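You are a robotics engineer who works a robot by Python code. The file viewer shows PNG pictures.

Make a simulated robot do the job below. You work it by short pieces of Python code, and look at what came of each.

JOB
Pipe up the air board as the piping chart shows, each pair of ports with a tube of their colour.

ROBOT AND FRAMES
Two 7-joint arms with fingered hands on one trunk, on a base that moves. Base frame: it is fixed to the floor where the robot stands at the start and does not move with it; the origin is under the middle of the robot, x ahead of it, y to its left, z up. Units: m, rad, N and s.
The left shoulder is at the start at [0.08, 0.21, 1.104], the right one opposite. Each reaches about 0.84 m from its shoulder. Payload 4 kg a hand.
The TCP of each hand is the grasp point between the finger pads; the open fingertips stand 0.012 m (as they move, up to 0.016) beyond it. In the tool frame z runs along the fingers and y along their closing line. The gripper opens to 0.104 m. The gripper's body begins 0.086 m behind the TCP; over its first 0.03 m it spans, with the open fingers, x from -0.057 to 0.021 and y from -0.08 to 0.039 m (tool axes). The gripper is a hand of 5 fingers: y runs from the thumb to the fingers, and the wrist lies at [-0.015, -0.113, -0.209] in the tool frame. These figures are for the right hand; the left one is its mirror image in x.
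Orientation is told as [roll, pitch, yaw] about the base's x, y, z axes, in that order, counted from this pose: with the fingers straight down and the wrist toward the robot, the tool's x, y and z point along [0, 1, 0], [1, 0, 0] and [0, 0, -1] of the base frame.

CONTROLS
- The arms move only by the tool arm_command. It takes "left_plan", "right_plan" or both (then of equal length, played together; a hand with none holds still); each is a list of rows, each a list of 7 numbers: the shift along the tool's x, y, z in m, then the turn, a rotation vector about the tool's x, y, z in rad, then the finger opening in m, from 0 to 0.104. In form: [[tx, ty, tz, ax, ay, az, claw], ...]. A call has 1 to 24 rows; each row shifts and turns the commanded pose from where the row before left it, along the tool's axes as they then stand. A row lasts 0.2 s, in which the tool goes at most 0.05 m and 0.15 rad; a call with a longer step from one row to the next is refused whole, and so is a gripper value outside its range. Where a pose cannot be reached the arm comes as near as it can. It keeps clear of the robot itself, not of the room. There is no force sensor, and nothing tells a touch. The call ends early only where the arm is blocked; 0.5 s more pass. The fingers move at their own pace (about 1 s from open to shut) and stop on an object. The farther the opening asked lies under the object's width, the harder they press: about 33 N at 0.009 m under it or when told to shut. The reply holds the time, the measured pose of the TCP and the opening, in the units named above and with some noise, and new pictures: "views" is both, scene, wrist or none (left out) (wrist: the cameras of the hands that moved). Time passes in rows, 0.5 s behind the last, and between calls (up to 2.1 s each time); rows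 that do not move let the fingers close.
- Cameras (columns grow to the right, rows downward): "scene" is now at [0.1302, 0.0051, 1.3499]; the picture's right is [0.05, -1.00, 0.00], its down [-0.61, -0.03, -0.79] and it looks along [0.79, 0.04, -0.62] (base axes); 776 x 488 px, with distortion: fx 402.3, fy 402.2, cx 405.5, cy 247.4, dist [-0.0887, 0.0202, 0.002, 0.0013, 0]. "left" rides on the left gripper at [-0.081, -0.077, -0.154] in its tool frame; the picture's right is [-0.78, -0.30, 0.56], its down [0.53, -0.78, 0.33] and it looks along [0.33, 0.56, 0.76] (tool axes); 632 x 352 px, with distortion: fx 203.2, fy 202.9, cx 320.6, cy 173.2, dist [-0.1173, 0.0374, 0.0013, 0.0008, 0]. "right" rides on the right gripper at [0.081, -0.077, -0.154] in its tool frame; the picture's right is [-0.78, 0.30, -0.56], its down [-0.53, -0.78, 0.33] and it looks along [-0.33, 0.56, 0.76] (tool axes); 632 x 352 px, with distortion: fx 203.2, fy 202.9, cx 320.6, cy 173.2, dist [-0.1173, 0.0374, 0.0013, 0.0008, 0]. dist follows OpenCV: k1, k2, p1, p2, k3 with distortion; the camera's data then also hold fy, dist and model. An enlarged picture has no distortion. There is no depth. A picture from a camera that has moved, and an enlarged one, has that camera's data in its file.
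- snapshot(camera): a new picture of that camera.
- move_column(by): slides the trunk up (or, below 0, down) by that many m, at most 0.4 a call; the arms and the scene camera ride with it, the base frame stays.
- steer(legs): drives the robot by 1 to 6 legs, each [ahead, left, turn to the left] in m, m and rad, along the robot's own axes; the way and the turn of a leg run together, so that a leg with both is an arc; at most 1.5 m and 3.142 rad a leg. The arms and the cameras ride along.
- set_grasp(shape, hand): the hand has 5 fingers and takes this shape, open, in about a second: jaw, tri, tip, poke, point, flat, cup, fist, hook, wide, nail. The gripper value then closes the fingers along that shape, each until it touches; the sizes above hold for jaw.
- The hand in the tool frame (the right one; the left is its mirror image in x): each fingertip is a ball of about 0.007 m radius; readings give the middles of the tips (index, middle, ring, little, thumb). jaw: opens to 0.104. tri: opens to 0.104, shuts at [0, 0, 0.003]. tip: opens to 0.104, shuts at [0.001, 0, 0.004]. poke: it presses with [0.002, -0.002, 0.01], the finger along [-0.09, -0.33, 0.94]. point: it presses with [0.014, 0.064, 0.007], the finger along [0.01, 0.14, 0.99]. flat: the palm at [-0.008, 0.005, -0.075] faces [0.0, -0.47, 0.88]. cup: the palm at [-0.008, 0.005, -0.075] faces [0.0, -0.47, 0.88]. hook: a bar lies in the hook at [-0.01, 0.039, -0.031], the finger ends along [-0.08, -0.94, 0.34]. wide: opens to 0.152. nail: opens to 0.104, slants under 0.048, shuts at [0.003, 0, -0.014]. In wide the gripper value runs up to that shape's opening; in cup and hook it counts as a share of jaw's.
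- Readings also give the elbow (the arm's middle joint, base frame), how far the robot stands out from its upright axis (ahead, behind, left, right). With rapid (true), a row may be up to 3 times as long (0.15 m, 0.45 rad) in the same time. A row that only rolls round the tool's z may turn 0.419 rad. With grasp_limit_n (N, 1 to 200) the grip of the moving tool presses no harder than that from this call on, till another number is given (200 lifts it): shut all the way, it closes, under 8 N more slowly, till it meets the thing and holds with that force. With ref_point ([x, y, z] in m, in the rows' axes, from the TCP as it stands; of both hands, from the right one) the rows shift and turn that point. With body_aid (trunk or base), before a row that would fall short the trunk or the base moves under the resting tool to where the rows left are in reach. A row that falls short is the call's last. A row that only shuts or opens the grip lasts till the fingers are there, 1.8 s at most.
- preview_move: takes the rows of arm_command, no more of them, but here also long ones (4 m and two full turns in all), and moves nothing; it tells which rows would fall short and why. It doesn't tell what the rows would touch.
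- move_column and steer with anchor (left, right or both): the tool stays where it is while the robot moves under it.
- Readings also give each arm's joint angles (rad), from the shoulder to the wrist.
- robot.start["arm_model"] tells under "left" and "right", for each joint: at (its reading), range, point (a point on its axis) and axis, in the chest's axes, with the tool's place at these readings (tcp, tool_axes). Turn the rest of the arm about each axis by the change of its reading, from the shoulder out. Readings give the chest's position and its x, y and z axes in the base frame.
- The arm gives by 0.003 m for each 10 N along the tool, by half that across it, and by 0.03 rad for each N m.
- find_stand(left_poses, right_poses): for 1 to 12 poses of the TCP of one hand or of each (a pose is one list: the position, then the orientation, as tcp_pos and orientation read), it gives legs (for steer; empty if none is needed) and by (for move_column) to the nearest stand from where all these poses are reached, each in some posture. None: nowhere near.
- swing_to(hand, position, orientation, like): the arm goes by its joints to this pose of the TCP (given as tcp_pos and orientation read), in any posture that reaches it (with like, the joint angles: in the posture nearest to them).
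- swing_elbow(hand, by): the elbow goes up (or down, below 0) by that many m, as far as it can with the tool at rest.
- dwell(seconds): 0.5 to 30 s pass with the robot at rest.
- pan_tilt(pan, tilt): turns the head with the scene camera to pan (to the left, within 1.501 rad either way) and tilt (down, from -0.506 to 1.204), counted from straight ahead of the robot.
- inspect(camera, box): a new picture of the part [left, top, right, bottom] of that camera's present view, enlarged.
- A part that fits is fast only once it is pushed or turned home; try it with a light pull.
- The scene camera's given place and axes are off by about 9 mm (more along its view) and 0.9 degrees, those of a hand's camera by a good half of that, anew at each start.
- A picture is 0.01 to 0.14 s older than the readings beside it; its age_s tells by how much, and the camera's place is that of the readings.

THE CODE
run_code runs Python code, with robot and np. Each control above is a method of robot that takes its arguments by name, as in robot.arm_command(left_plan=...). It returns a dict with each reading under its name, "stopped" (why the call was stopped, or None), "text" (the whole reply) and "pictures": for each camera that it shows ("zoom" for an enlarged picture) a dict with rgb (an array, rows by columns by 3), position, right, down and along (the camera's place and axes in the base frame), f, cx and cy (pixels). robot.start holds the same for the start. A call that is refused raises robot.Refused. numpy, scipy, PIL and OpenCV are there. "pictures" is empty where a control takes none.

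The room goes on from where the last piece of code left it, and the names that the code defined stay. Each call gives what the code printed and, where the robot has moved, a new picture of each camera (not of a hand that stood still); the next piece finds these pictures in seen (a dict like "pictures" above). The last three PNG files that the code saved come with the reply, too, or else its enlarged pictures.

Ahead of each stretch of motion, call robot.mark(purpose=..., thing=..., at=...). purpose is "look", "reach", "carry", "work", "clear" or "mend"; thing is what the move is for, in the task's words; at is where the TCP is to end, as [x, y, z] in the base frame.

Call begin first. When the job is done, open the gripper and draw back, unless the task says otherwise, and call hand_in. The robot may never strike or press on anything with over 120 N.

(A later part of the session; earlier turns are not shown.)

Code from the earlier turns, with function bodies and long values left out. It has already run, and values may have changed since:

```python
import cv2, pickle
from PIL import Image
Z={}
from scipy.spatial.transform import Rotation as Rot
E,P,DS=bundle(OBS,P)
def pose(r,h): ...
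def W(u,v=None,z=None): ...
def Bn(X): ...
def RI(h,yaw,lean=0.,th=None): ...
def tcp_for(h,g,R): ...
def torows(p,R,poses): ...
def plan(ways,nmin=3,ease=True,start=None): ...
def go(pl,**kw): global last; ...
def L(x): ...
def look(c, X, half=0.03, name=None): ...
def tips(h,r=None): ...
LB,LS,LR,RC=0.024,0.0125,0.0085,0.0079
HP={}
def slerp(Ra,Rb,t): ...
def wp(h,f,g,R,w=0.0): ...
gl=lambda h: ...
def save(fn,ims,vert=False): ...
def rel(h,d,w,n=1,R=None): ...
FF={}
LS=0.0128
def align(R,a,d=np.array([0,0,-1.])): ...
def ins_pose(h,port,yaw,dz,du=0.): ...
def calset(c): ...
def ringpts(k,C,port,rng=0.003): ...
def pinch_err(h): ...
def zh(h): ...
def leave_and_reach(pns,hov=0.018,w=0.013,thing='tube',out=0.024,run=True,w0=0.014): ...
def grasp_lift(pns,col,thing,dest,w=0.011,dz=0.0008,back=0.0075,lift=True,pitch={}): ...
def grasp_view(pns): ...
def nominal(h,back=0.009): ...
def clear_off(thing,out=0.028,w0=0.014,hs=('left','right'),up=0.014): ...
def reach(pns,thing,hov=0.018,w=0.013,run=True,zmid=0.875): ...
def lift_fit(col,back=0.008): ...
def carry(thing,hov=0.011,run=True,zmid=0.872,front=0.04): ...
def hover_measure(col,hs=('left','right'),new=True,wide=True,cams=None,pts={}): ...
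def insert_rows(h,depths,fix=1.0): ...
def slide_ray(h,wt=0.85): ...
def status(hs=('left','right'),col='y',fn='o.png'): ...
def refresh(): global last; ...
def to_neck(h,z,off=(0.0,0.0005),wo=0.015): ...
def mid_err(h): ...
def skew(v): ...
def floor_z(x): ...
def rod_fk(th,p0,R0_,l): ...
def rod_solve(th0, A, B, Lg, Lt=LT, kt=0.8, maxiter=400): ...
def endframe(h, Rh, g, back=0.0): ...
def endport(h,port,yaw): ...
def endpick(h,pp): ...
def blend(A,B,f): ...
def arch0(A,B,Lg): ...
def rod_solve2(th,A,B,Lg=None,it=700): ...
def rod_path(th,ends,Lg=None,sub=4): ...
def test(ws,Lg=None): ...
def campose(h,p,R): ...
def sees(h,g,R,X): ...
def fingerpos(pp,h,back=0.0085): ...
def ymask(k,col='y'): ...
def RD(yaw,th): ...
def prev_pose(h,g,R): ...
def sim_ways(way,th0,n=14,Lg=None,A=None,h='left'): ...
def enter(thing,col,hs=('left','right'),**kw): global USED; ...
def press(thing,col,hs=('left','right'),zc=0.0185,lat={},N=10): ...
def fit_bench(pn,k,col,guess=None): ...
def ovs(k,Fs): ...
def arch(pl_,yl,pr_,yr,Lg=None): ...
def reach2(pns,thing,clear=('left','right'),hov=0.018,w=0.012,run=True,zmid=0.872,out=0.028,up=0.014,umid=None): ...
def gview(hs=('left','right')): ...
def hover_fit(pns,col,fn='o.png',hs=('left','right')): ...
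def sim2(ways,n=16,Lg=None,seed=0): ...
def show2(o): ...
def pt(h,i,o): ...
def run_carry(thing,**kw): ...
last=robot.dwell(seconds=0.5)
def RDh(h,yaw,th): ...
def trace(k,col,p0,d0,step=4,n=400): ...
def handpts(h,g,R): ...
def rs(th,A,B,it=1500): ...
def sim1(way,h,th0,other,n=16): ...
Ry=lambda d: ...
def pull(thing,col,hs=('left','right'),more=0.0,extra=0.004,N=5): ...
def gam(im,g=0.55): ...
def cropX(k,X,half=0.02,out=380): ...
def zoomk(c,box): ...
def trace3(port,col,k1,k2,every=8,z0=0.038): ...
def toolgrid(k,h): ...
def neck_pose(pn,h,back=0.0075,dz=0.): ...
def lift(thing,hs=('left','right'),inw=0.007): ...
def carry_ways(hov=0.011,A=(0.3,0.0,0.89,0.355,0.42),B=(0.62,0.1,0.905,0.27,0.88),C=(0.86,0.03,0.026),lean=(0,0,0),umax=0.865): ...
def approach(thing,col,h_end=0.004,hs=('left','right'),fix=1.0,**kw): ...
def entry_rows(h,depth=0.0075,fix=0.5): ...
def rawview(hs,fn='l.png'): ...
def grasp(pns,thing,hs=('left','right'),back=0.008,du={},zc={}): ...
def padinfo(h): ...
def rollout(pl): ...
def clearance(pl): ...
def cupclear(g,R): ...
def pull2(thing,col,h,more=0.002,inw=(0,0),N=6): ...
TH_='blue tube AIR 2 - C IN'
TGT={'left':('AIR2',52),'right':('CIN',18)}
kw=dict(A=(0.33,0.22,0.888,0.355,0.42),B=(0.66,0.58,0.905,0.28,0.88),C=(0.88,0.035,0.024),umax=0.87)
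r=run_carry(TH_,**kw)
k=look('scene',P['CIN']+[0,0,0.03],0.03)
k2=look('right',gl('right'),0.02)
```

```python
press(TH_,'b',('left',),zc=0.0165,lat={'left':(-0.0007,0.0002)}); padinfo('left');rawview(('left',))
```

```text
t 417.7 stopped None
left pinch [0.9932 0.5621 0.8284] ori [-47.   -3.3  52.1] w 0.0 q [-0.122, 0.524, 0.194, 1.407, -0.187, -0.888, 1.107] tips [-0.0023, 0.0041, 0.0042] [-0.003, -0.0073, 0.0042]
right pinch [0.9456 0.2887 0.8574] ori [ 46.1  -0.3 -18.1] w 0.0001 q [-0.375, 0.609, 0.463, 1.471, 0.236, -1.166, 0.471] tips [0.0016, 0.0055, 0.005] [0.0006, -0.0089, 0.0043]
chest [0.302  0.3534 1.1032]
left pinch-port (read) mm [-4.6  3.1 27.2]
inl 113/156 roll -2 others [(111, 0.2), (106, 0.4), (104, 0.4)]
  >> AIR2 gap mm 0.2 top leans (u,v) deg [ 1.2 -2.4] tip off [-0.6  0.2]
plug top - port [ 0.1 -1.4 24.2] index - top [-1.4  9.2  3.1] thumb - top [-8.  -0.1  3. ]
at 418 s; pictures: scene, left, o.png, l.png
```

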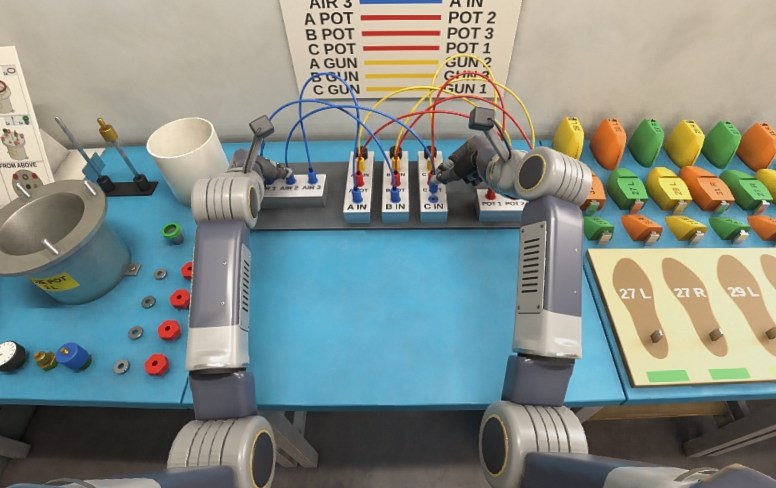

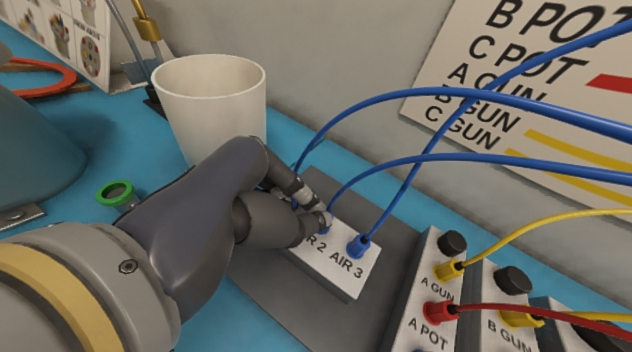

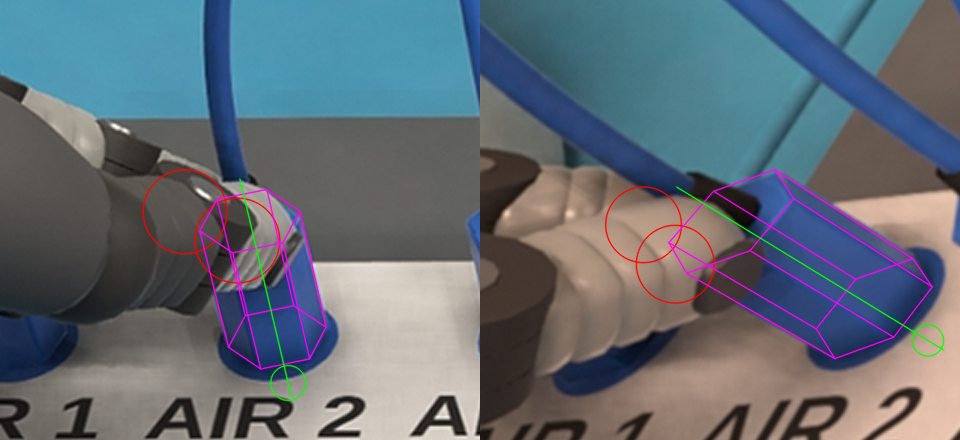

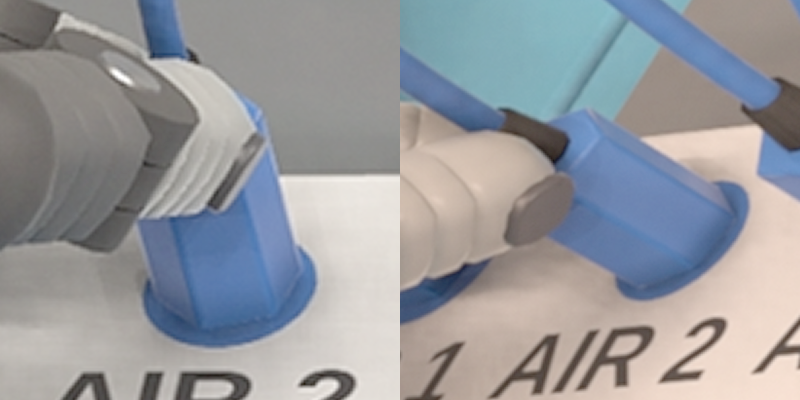

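```python
h='left'
rows=rel(h,[-0.0005,0.001,-0.002],0.0,2)+rel(h,[0.0005,-0.001,0.0145],0.0,2)+rel(h,[0.003,-0.0026,0.0015],0.011,2)+[[0.]*7]+rel(h,[0,0,0.005],0.0,2)
robot.mark(purpose='work',thing=TH_+', light pull',at=L(P['AIR2']+[0,0,0.036]))
go({h+'_plan':rows},grasp_limit_n=6);status((h,),col='b');padinfo(h);rawview((h,))
```

```text
t 420.9 stopped None
left pinch [0.998  0.5575 0.8354] ori [-46.   -2.6  51.8] w 0.0 q [-0.131, 0.559, 0.19, 1.403, -0.199, -0.937, 1.107] tips [-0.0011, 0.0065, 0.0052] [0.0015, -0.0083, 0.0026]
right pinch [0.9458 0.2883 0.8571] ori [ 46.1  -0.2 -18.1] w 0.0001 q [-0.377, 0.609, 0.463, 1.477, 0.236, -1.169, 0.473] tips [0.0016, 0.0055, 0.005] [0.0006, -0.0089, 0.0043]
chest [0.3051 0.3526 1.1045]
left pinch-port (read) mm [-1.   0.5 32.4]
inl 127/165 roll -0 others [(121, 0.0), (121, 0.1), (120, 0.0)]
  >> AIR2 gap mm 0.6 top leans (u,v) deg [ 2.1 -1.9] tip off [-0.9 -0.3]
plug top - port [ 0.5 -1.5 24.5] index - top [4.5 6.6 8.3] thumb - top [-7.6 -2.7  7.5]
at 421 s; pictures: scene, left, o.png, l.png
```

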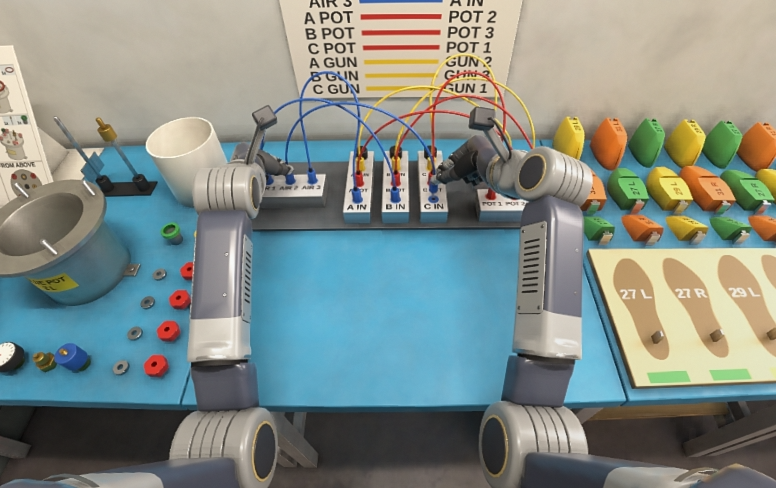

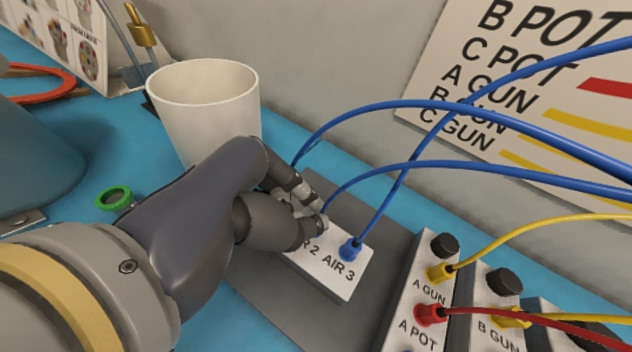

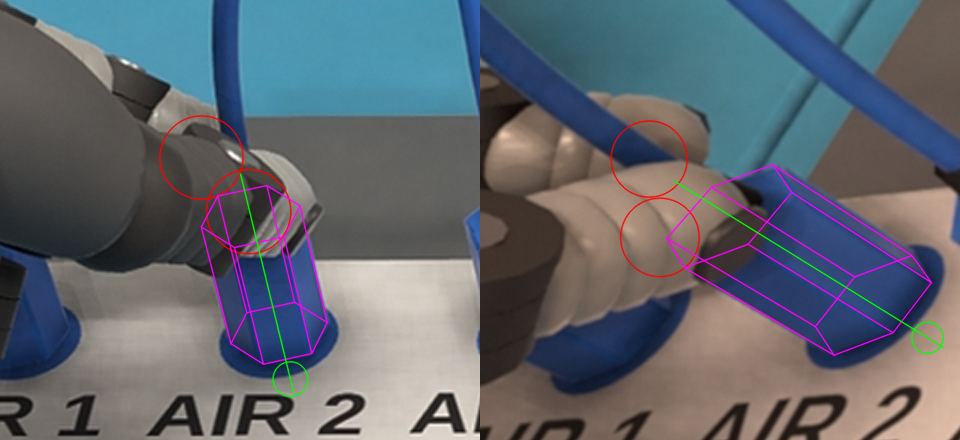

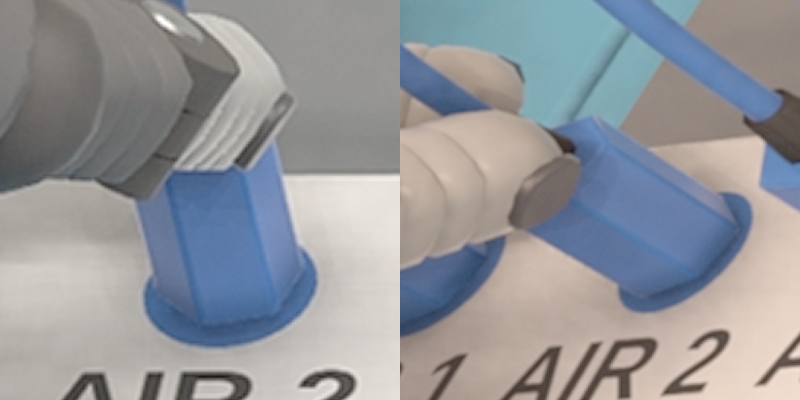

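```python
h='left';g0=gl(h)+[0,0,0.003];R0_=pose(last,h)[1];Re=RI(h,np.radians(17));ge=W(0.845,0.565,0.872)
way=[wp(h,0.09,g0,R0_,0.012),wp(h,0.48,g0+W(-0.052,0.012,0.018),slerp(R0_,Re,0.15),0.012),wp(h,1.0,ge,Re,0.03)]
pl=plan({h:way},nmin=9,start={h:(tcp_for(h,g0,R0_),R0_)})
for r_ in pl['left_plan']: r_[6]=max(r_[6],0.012)
print(len(pl['left_plan']),[round(cupclear(*a)*100) for a in rollout(pl)['left']],[round(r_[6],3) for r_ in pl['left_plan']])
t=robot.preview_move(**pl)['text'];print(t[:t.find('left fingertips')])
if t.startswith('every'):
    robot.mark(purpose='clear',thing=TH_,at=L(way[-1][1]));go(pl)
    CAMS={};nominal('right',0.0065);hover_measure('b',hs=('right',));rawview(('right',))
```

```text
10 [7, 7, 8, 9, 10, 11, 12, 12, 13, 13] [0.012, 0.012, 0.012, 0.012, 0.013, 0.017, 0.021, 0.026, 0.029, 0.03]
every row is in reach

t 423.7 stopped None
left pinch [0.8429 0.5632 0.8716] ori [-46.1   0.   17.1] w 0.0288 q [0.175, 0.4, 0.258, 1.803, 0.627, -1.492, 0.316] tips [-0.0002, 0.0219, 0.0043] [-0.0008, -0.0228, 0.0035]
right pinch [0.9456 0.2881 0.8571] ori [ 46.1  -0.2 -18.1] w 0.0001 q [-0.375, 0.609, 0.463, 1.475, 0.236, -1.168, 0.473] tips [0.0016, 0.0055, 0.005] [0.0006, -0.0089, 0.0043]
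chest [0.3062 0.3534 1.104 ]
s_633 ring pts 67 / 67 shift mm [-0.96 -0.37]
l_634 ring pts 69 / 72 shift mm [-0.03 -0.27]
inl 164/196 roll -6 others [(164, 0.0), (164, 0.0), (164, 0.0)]
right pivot 1.5 side 0.6 roll -6 tips (along,up,side) mm [[-8.0, 2.7, 6.9], [-7.9, 3.9, -7.5]]
  >> right CIN tip offset mm [-1.22  0.83  9.73] axis tilt deg [ 0.4 -1.6]
at 424 s; pictures: scene, left, o.png, l.png
```

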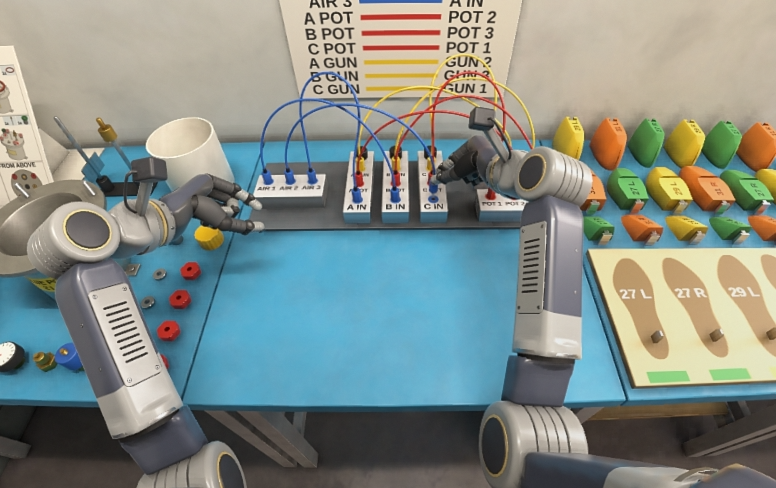

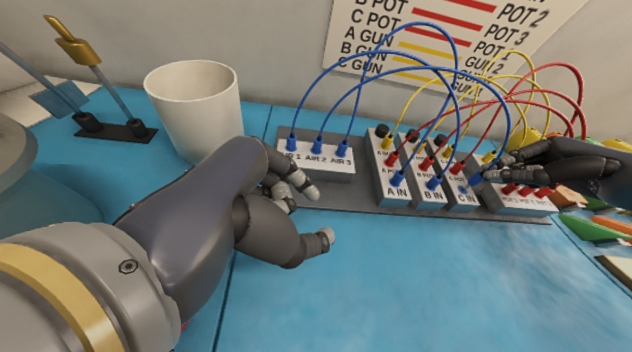

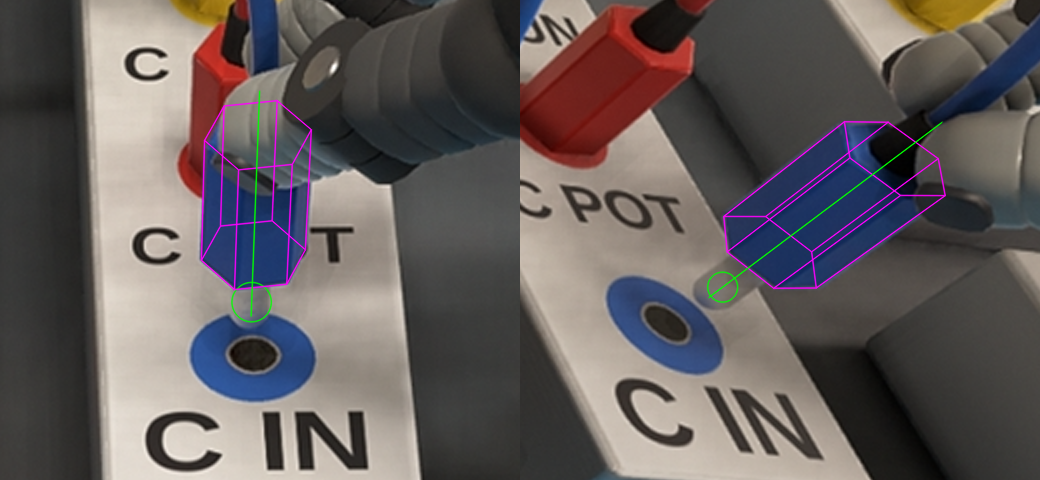

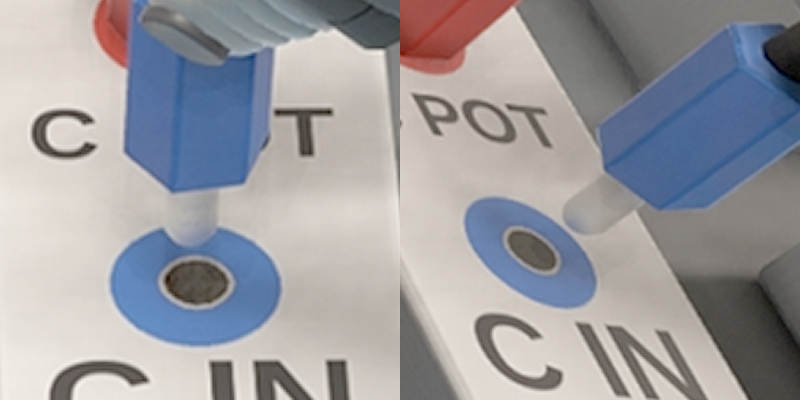

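```python
for yaw in (18,24,28,32):
    p1,R1=ins_pose('right','CIN',yaw,-0.017)
    pts={'iMCP':(0.004,0.039,-0.086),'lMCP':(-0.057,0.039,-0.086),'back':(0.0,0.035,-0.116),'lback':(-0.05,0.03,-0.116),'mPIP':(-0.013,0.025,-0.035),'lPIP':(-0.048,0.02,-0.045)}
    print(yaw,{n:(Bn(p1+R1@np.array(o)-P['POT1'])*1000).round().astype(int).tolist() for n,o in pts.items()})
k=look('left',P['POT1']+[0,0,0.05],0.07);k2=look('scene',P['POT1']+[0,0,0.06],0.08);save('b.png',[gam(Z[k]['rgb']),gam(Z[k2]['rgb'])])
```

```text
18 {'iMCP': [12, 26, 91], 'lMCP': [-1, -13, 46], 'back': [1, 4, 108], 'lback': [-15, -27, 71], 'mPIP': [6, 56, 44], 'lPIP': [-8, 28, 25]}
24 {'iMCP': [4, 25, 91], 'lMCP': [-13, -13, 46], 'back': [-10, 4, 108], 'lback': [-28, -25, 71], 'mPIP': [1, 55, 44], 'lPIP': [-16, 28, 25]}
28 {'iMCP': [-2, 24, 91], 'lMCP': [-21, -12, 46], 'back': [-17, 4, 108], 'lback': [-37, -23, 71], 'mPIP': [-2, 54, 44], 'lPIP': [-21, 29, 25]}
32 {'iMCP': [-7, 24, 91], 'lMCP': [-30, -10, 46], 'back': [-24, 5, 108], 'lback': [-46, -21, 71], 'mPIP': [-6, 54, 44], 'lPIP': [-27, 31, 25]}
at 424 s; pictures: b.png
```

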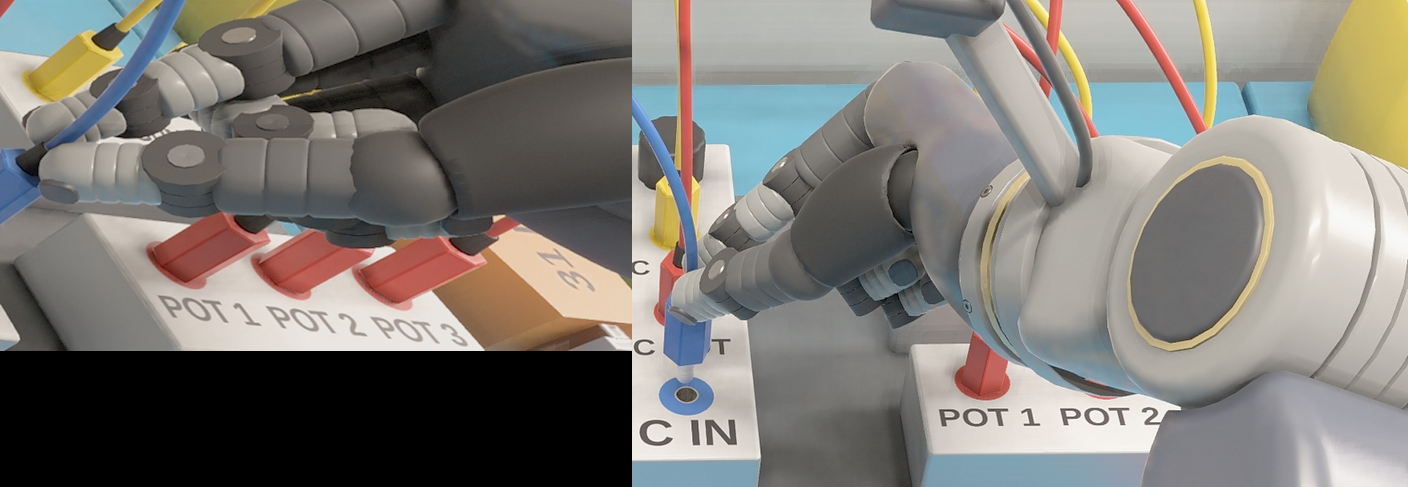

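```python
h='right';p,R=pose(last,h);F=FF[h];t=F['c']+F['a']*(LB+LS);port=P['CIN'];tt=R.T@(t-p);off=t-port
R1=Rot.from_euler('z',np.radians(-14)).as_matrix()@align(R,HP[h][1])
poses=[]
for f,g in ((0.25,0.1),(0.65,0.4),(0.95,0.8),(1,1)):
    Ri=slerp(R,R1,f);poses.append((port+off*(1-g)+np.array([0,0,0.004])*g-Ri@tt,Ri,0.))
TGT['right']=('CIN',32)
robot.mark(purpose='carry',thing=TH_,at=L(poses[-1][0]))
go({'right_plan':torows(p,R,poses)});hover_measure('b',hs=('right',),wide=False);rawview(('right',))
```

```text
t 424.8 stopped None
left pinch [0.8431 0.5633 0.8718] ori [-46.1   0.   17.1] w 0.0288 q [0.175, 0.401, 0.257, 1.803, 0.625, -1.492, 0.318] tips [-0.0002, 0.0219, 0.0043] [-0.0008, -0.0228, 0.0035]
right pinch [0.9461 0.2874 0.8512] ori [ 47.6   0.6 -31.8] w 0.0001 q [-0.501, 0.538, 0.483, 1.55, -0.014, -1.056, 0.805] tips [0.0016, 0.0055, 0.005] [0.0006, -0.0089, 0.0043]
chest [0.306  0.3534 1.104 ]
s_637 ring pts 66 / 64 shift mm [ 0.1  -0.05]
l_638 ring pts 49 / 65 shift mm [-0.42 -0.17]
inl 143/180 roll -6 others [(143, 0.0), (143, 0.0), (143, 0.0)]
right pivot 0.6 side -0.3 roll -6 tips (along,up,side) mm [[-7.4, 0.9, 6.1], [-7.1, 2.1, -8.3]]
  >> right CIN tip offset mm [-0.35  0.23  4.7 ] axis tilt deg [-0.3  1.3]
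at 425 s; pictures: scene, right, o.png, l.png
```

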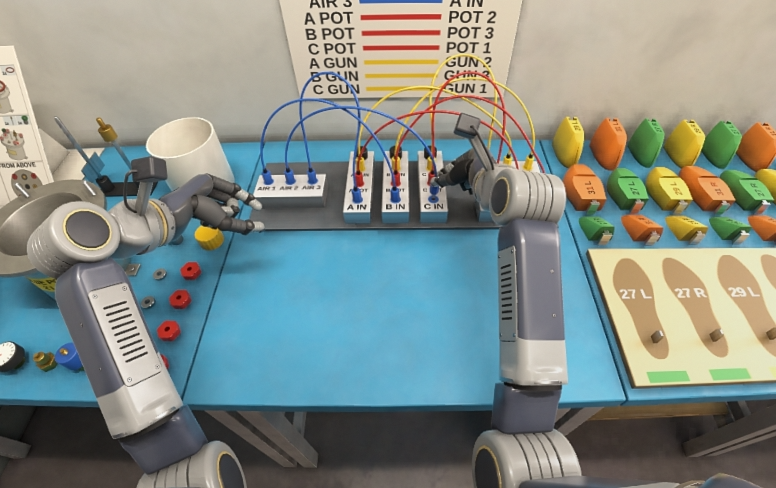

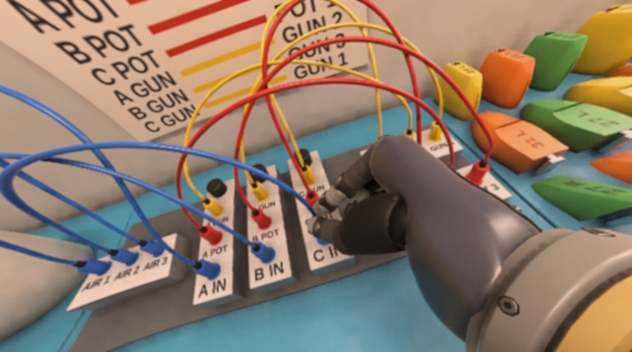

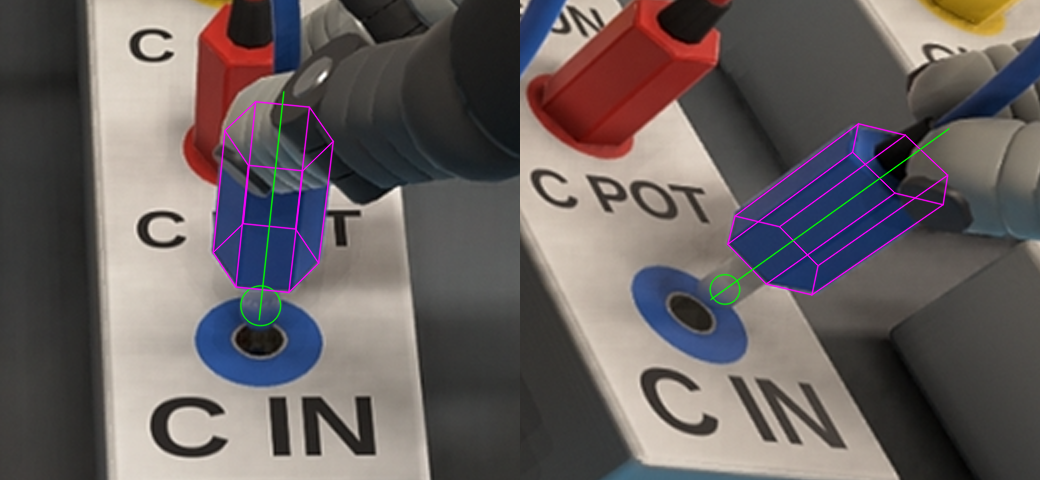

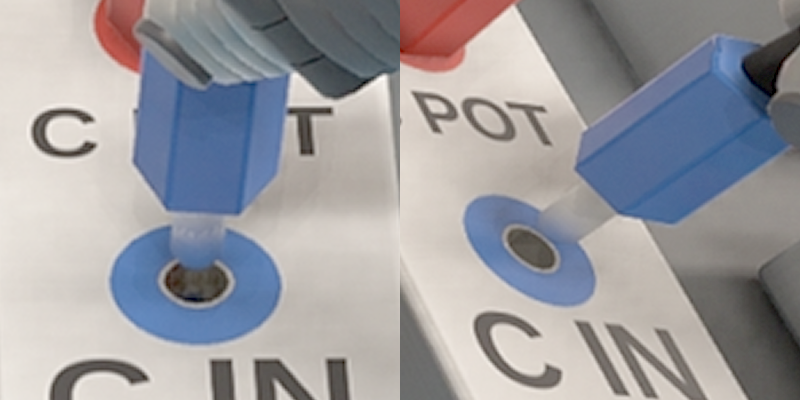

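```python
enter(TH_,'b',('right',),depth=0.0085); padinfo('right'); rawview(('right',))
```

```text
right commanded pinch-port mm [-1.8 -0.8 35.5] uprighting [-0.1  0.4  0. ]
t 426.1 stopped None
left pinch [0.8429 0.5632 0.8717] ori [-46.1   0.   17.1] w 0.0288 q [0.175, 0.4, 0.257, 1.801, 0.623, -1.492, 0.318] tips [-0.0002, 0.0219, 0.0043] [-0.0008, -0.0228, 0.0035]
right pinch [0.9466 0.288  0.8407] ori [ 47.3   0.3 -31.8] w 0.0001 q [-0.504, 0.518, 0.483, 1.536, -0.012, -1.021, 0.805] tips [0.0016, 0.0055, 0.005] [0.0006, -0.0089, 0.0043]
chest [0.3056 0.3535 1.1041]
right pinch-port (read) mm [-1.4 -0.9 38.2]
inl 126/165 roll -1 others [(124, 0.1), (121, 0.1), (120, 0.0)]
  >> CIN gap mm 6.9 top leans (u,v) deg [-1.8  0.5] tip off [ 0.1 -0. ]
plug top - port [-1.   0.3 30.9] index - top [ 6.1 -4.4  7.4] thumb - top [-6.8  2.1  7.2]
at 426 s; pictures: scene, right, o.png, l.png
```

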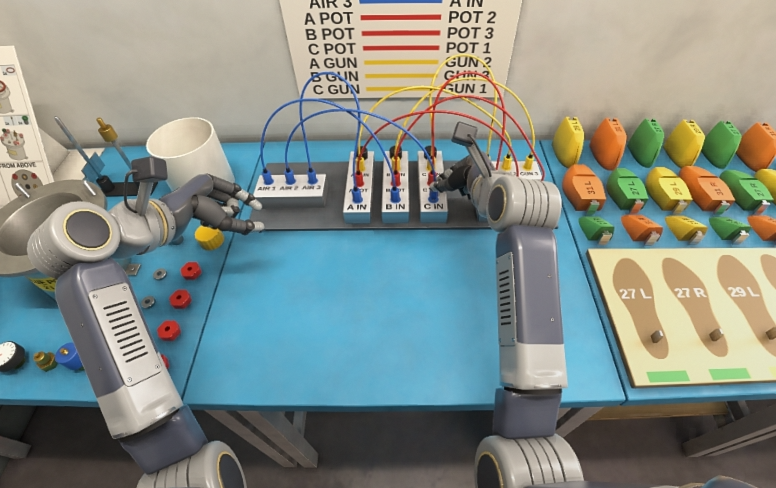

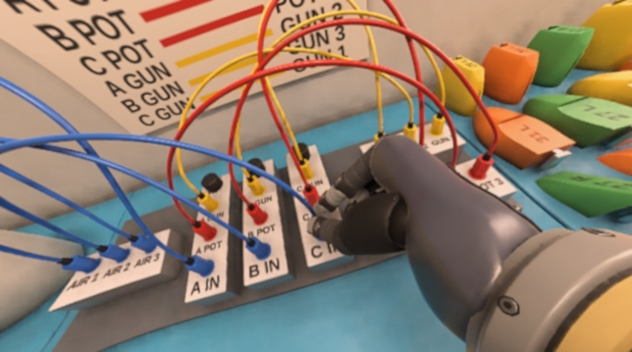

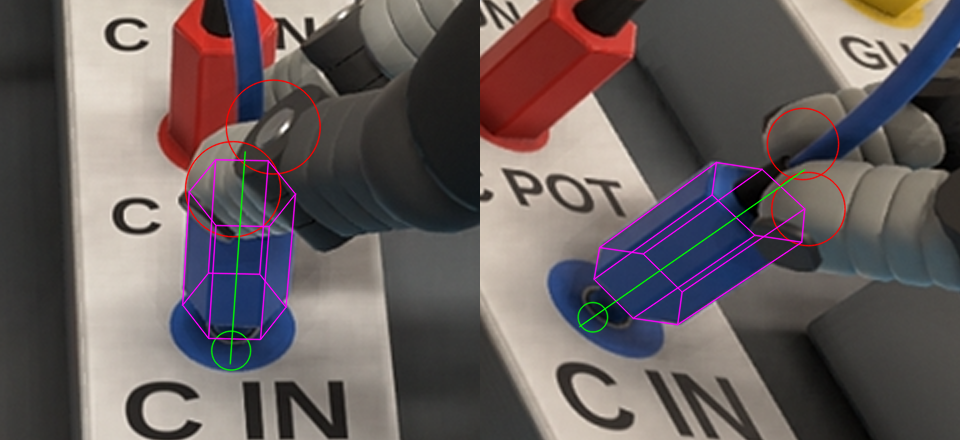

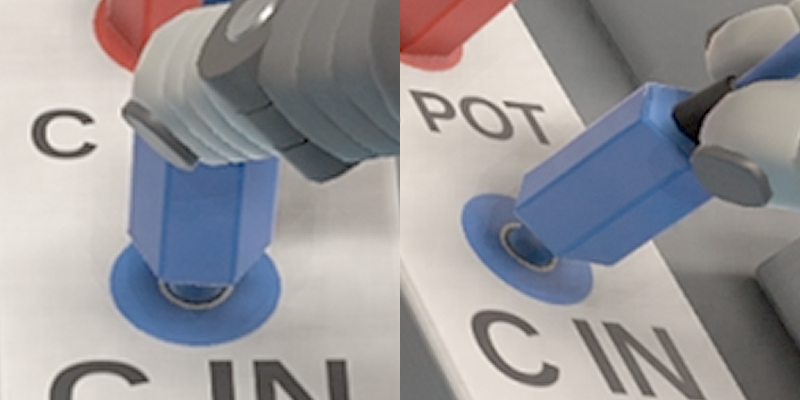

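```python
press(TH_,'b',('right',),zc=0.0165,lat={'right':(0.0,-0.0008)}); padinfo('right');rawview(('right',))
```

```text
t 427.6 stopped None
left pinch [0.8434 0.5643 0.8721] ori [-46.1  -0.1  17.1] w 0.0288 q [0.175, 0.401, 0.257, 1.798, 0.623, -1.491, 0.318] tips [-0.0002, 0.0219, 0.0043] [-0.0008, -0.0228, 0.0035]
right pinch [0.9467 0.2843 0.8285] ori [ 48.   -0.1 -31.9] w 0.0001 q [-0.501, 0.494, 0.487, 1.511, 0.01, -0.965, 0.798] tips [0.0009, 0.0048, 0.0034] [0.0034, -0.009, 0.0039]
chest [0.3028 0.3531 1.1026]
right pinch-port (read) mm [-1.6 -4.4 27.5]
inl 108/148 roll 2 others [(103, 0.1), (101, 2.3), (94, 2.4)]
  >> CIN gap mm -0.1 top leans (u,v) deg [ 1.5 -0.5] tip off [-0.2  0.2]
plug top - port [ 0.8 -0.2 23.9] index - top [ 2.9 -8.7  2.8] thumb - top [-7.8  0.3  4.3]
at 428 s; pictures: scene, right, o.png, l.png
```

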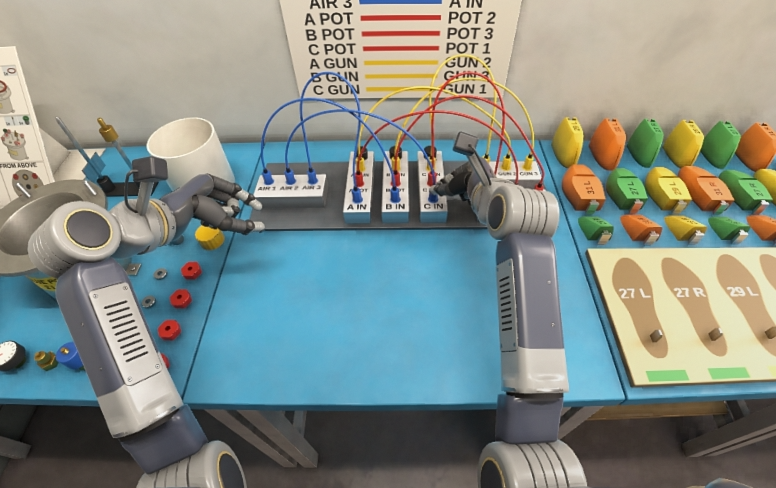

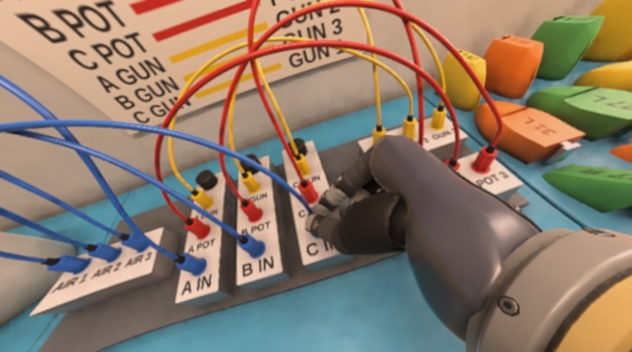

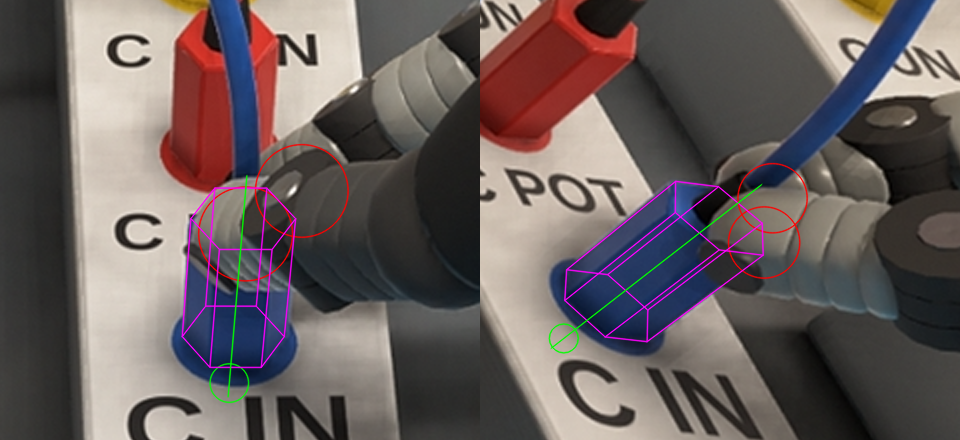

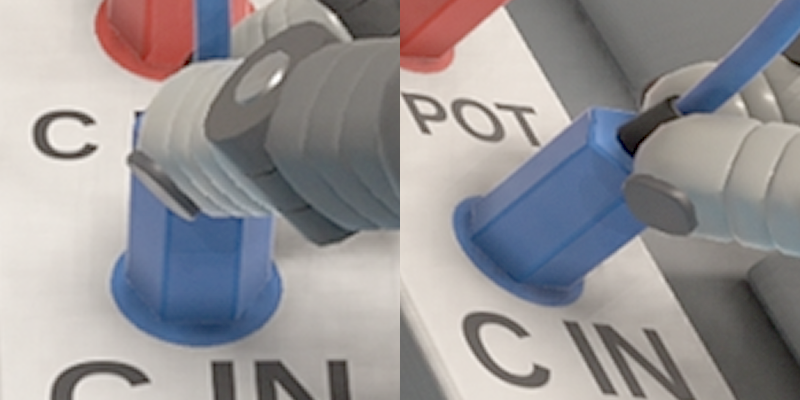

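```python
h='right'
rows=rel(h,[-0.0004,0.0,-0.002],0.0,2)+rel(h,[0.0004,0.0,0.0145],0.0,2)+rel(h,[0.0012,0.0014,0.0015],0.011,1)+[[0.]*7]+rel(h,[0,0,0.005],0.0,2)
robot.mark(purpose='work',thing=TH_+', light pull',at=L(P['CIN']+[0,0,0.036]))
go({h+'_plan':rows},grasp_limit_n=6);status((h,),col='b');padinfo(h);rawview((h,))
```

```text
t 430.2 stopped None
left pinch [0.8446 0.5636 0.8717] ori [-46.1   0.   17.1] w 0.0288 q [0.175, 0.401, 0.257, 1.803, 0.625, -1.494, 0.319] tips [-0.0002, 0.0219, 0.0043] [-0.0008, -0.0228, 0.0035]
right pinch [0.9476 0.2888 0.8365] ori [ 46.8   0.4 -32. ] w 0.0001 q [-0.506, 0.52, 0.478, 1.524, -0.024, -1.018, 0.812] tips [0.002, 0.0057, 0.0052] [-0.0005, -0.0073, 0.0033]
chest [0.3058 0.3539 1.1036]
right pinch-port (read) mm [ 0.1 -1.  34. ]
inl 129/170 roll 2 others [(123, 0.1), (117, 2.8), (117, 2.5)]
  >> CIN gap mm -0.3 top leans (u,v) deg [0.8 0.8] tip off [-0.2 -0.3]
plug top - port [ 0.4  0.3 23.7] index - top [ 6.1 -3.4 10.5] thumb - top [-6.6  0.9 10.1]
at 430 s; pictures: scene, right, o.png, l.png
```

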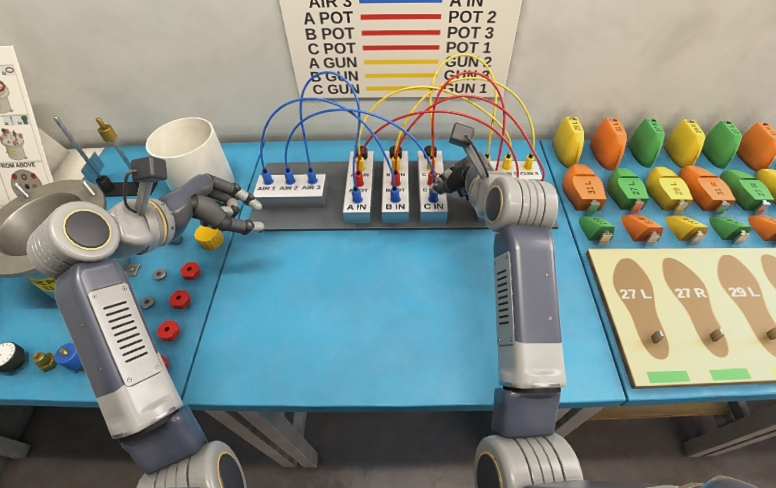

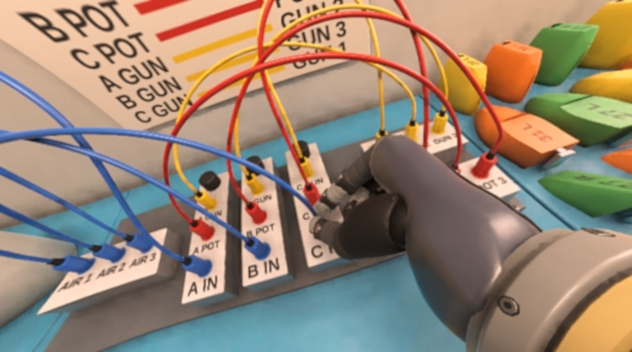

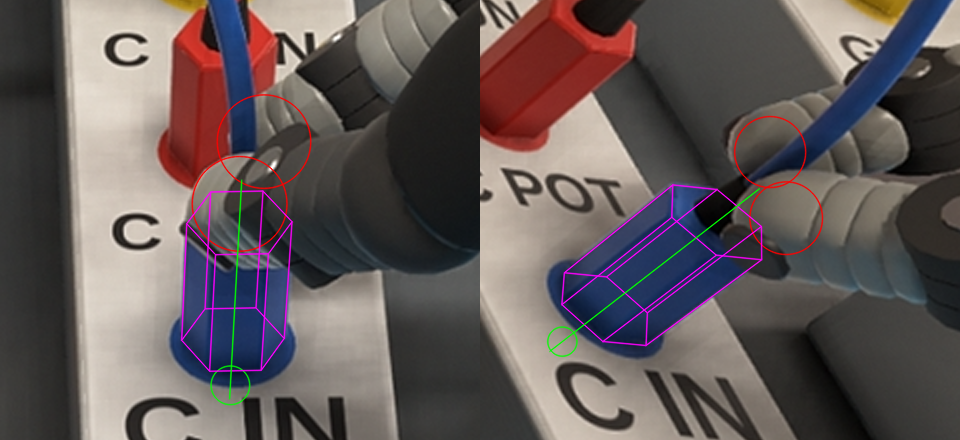

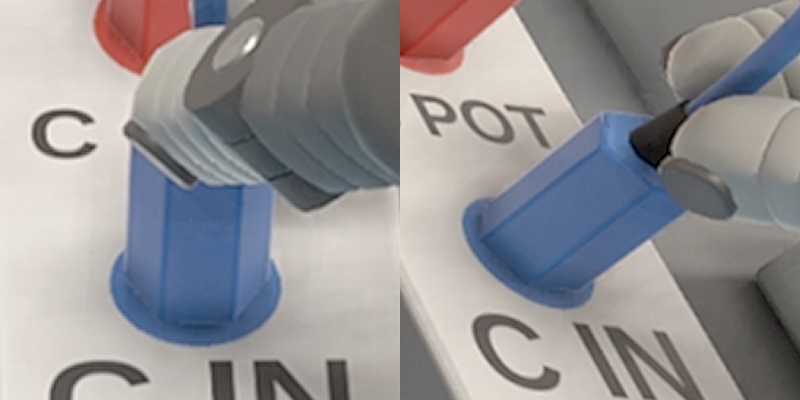

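```python
h='right';g0=gl(h)+[0,0,0.001];R0_=pose(last,h)[1];Re=RI(h,np.radians(24));ge=W(0.82,0.15,0.875)
way=[wp(h,0.08,g0,R0_,0.012),wp(h,0.42,g0+W(-0.055,-0.018,0.018),slerp(R0_,Re,0.1),0.012),wp(h,1.0,ge,Re,0.05)]
pl=plan({h:way},nmin=10,start={h:(tcp_for(h,g0,R0_),R0_)})
for r_ in pl['right_plan']: r_[6]=max(r_[6],0.012)
t=robot.preview_move(**pl)['text'];print(len(pl['right_plan']),t[:t.find('left fingertips')][:60])
if t.startswith('every'):
    robot.mark(purpose='clear',thing=TH_,at=L(way[-1][1]));go(pl)
    k=look('scene',[P['AIR1']+[0,0,0.0],P['POT3']+[0,0,0.0],P['CGUN']+[0,0,0.24]],0.03)
    Image.fromarray(Z[k]['rgb']).resize((1552,976),Image.LANCZOS).save('o.png')
```

```text
10 every row is in reach
right fingertips at the last pose, as 
t 433.3 stopped None
left pinch [0.8444 0.5635 0.8718] ori [-46.1   0.   17.1] w 0.0288 q [0.175, 0.405, 0.257, 1.803, 0.623, -1.496, 0.321] tips [-0.0002, 0.0219, 0.0043] [-0.0008, -0.0228, 0.0035]
right pinch [0.8211 0.1482 0.8751] ori [ 46.   -0.2 -23.9] w 0.0473 q [-0.223, 0.34, 0.679, 1.974, 0.469, -1.511, 0.349] tips [0.0001, 0.0311, 0.0045] [-0.0003, -0.0331, 0.003]
chest [0.3039 0.3533 1.1028]
at 433 s; pictures: scene, right, o.png
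```

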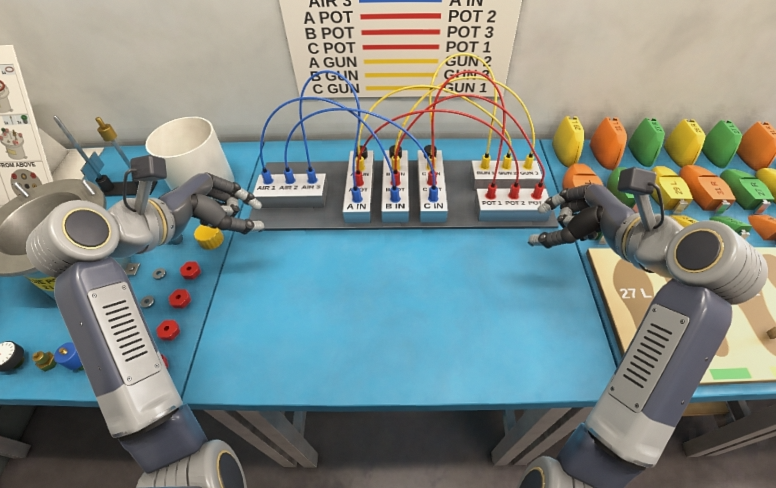

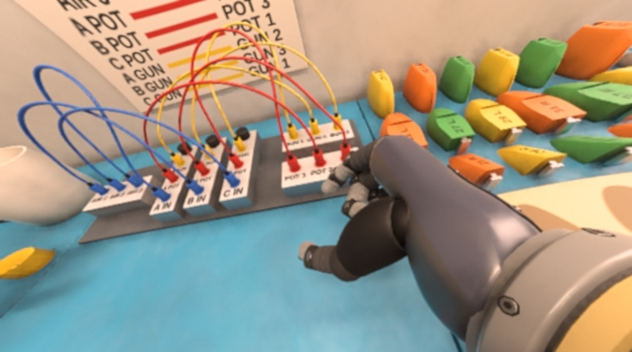

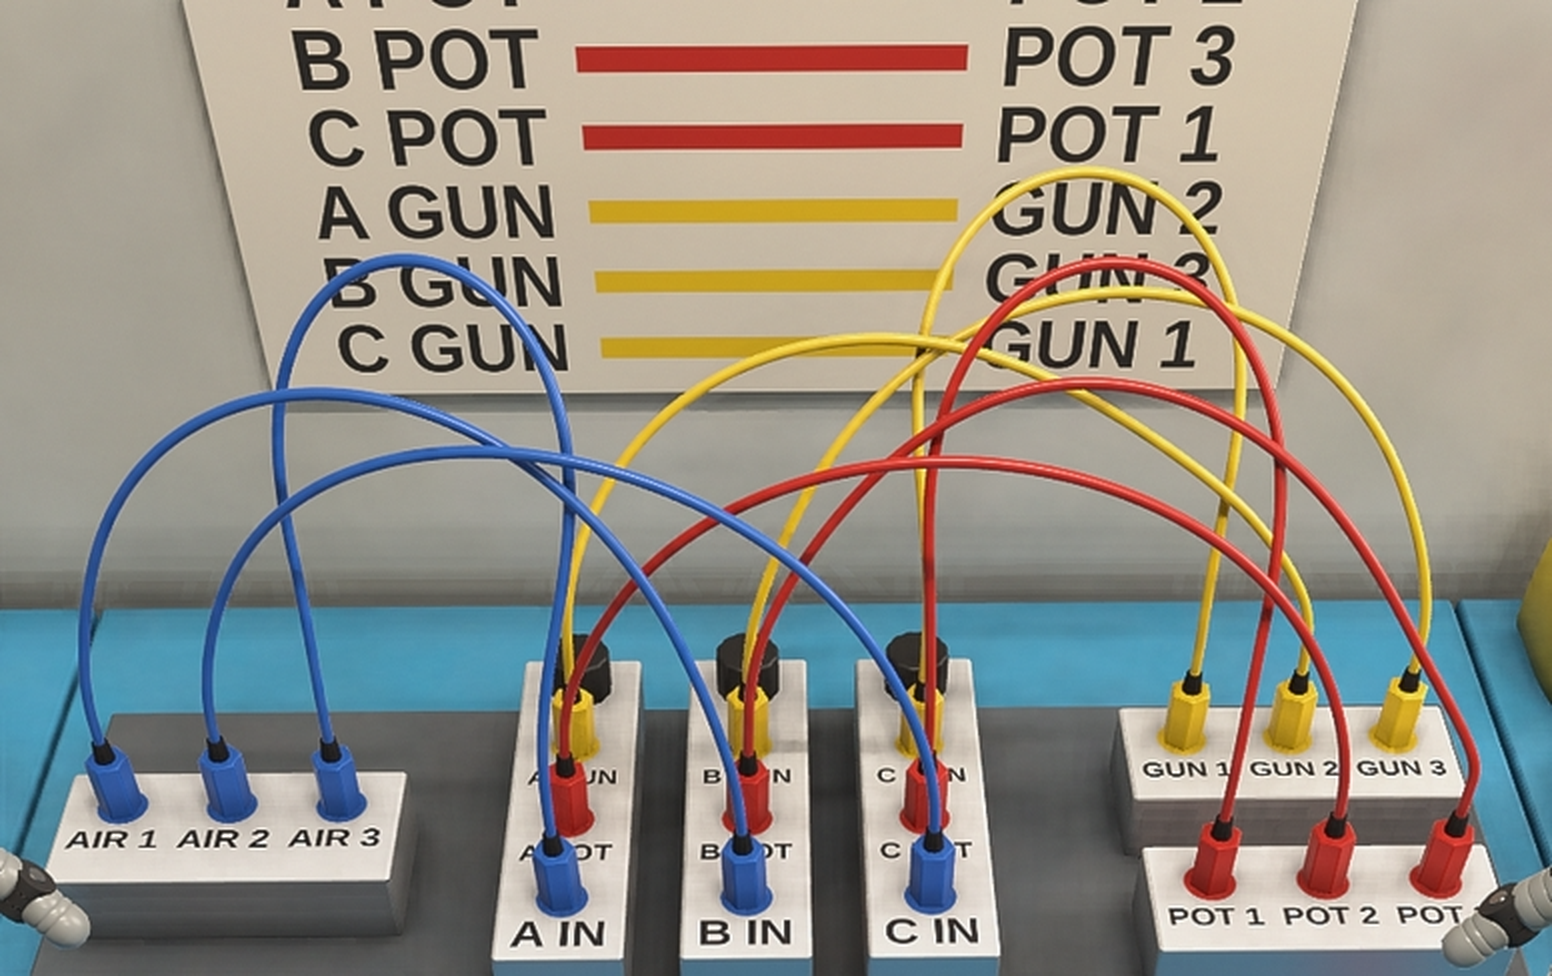

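```python
def closeup(port,c):
    X=P[port]+[0,0,0.011];k=look(c,X,0.022);im=np.ascontiguousarray(gam(cropX(k,X,0.021 if c=='scene' else 0.026,250)))
    cv2.putText(im,port+' '+c[0],(4,18),cv2.FONT_HERSHEY_SIMPLEX,0.55,(0,0,0),2);return im
groups={'a.png':['AIR1','AIR2','AIR3','AIN','BIN','CIN'],'b.png':['APOT','BPOT','CPOT','POT1','POT2','POT3'],'c.png':['AGUN','BGUN','CGUN','GUN1','GUN2','GUN3']}
for fn,ps in groups.items():
    rows=[np.concatenate([closeup(p_,c) for p_ in ps],1) for c in ('scene','right','left')]
    save(fn,rows,vert=True)
```

```text
at 433 s; pictures: a.png, b.png, c.png
```

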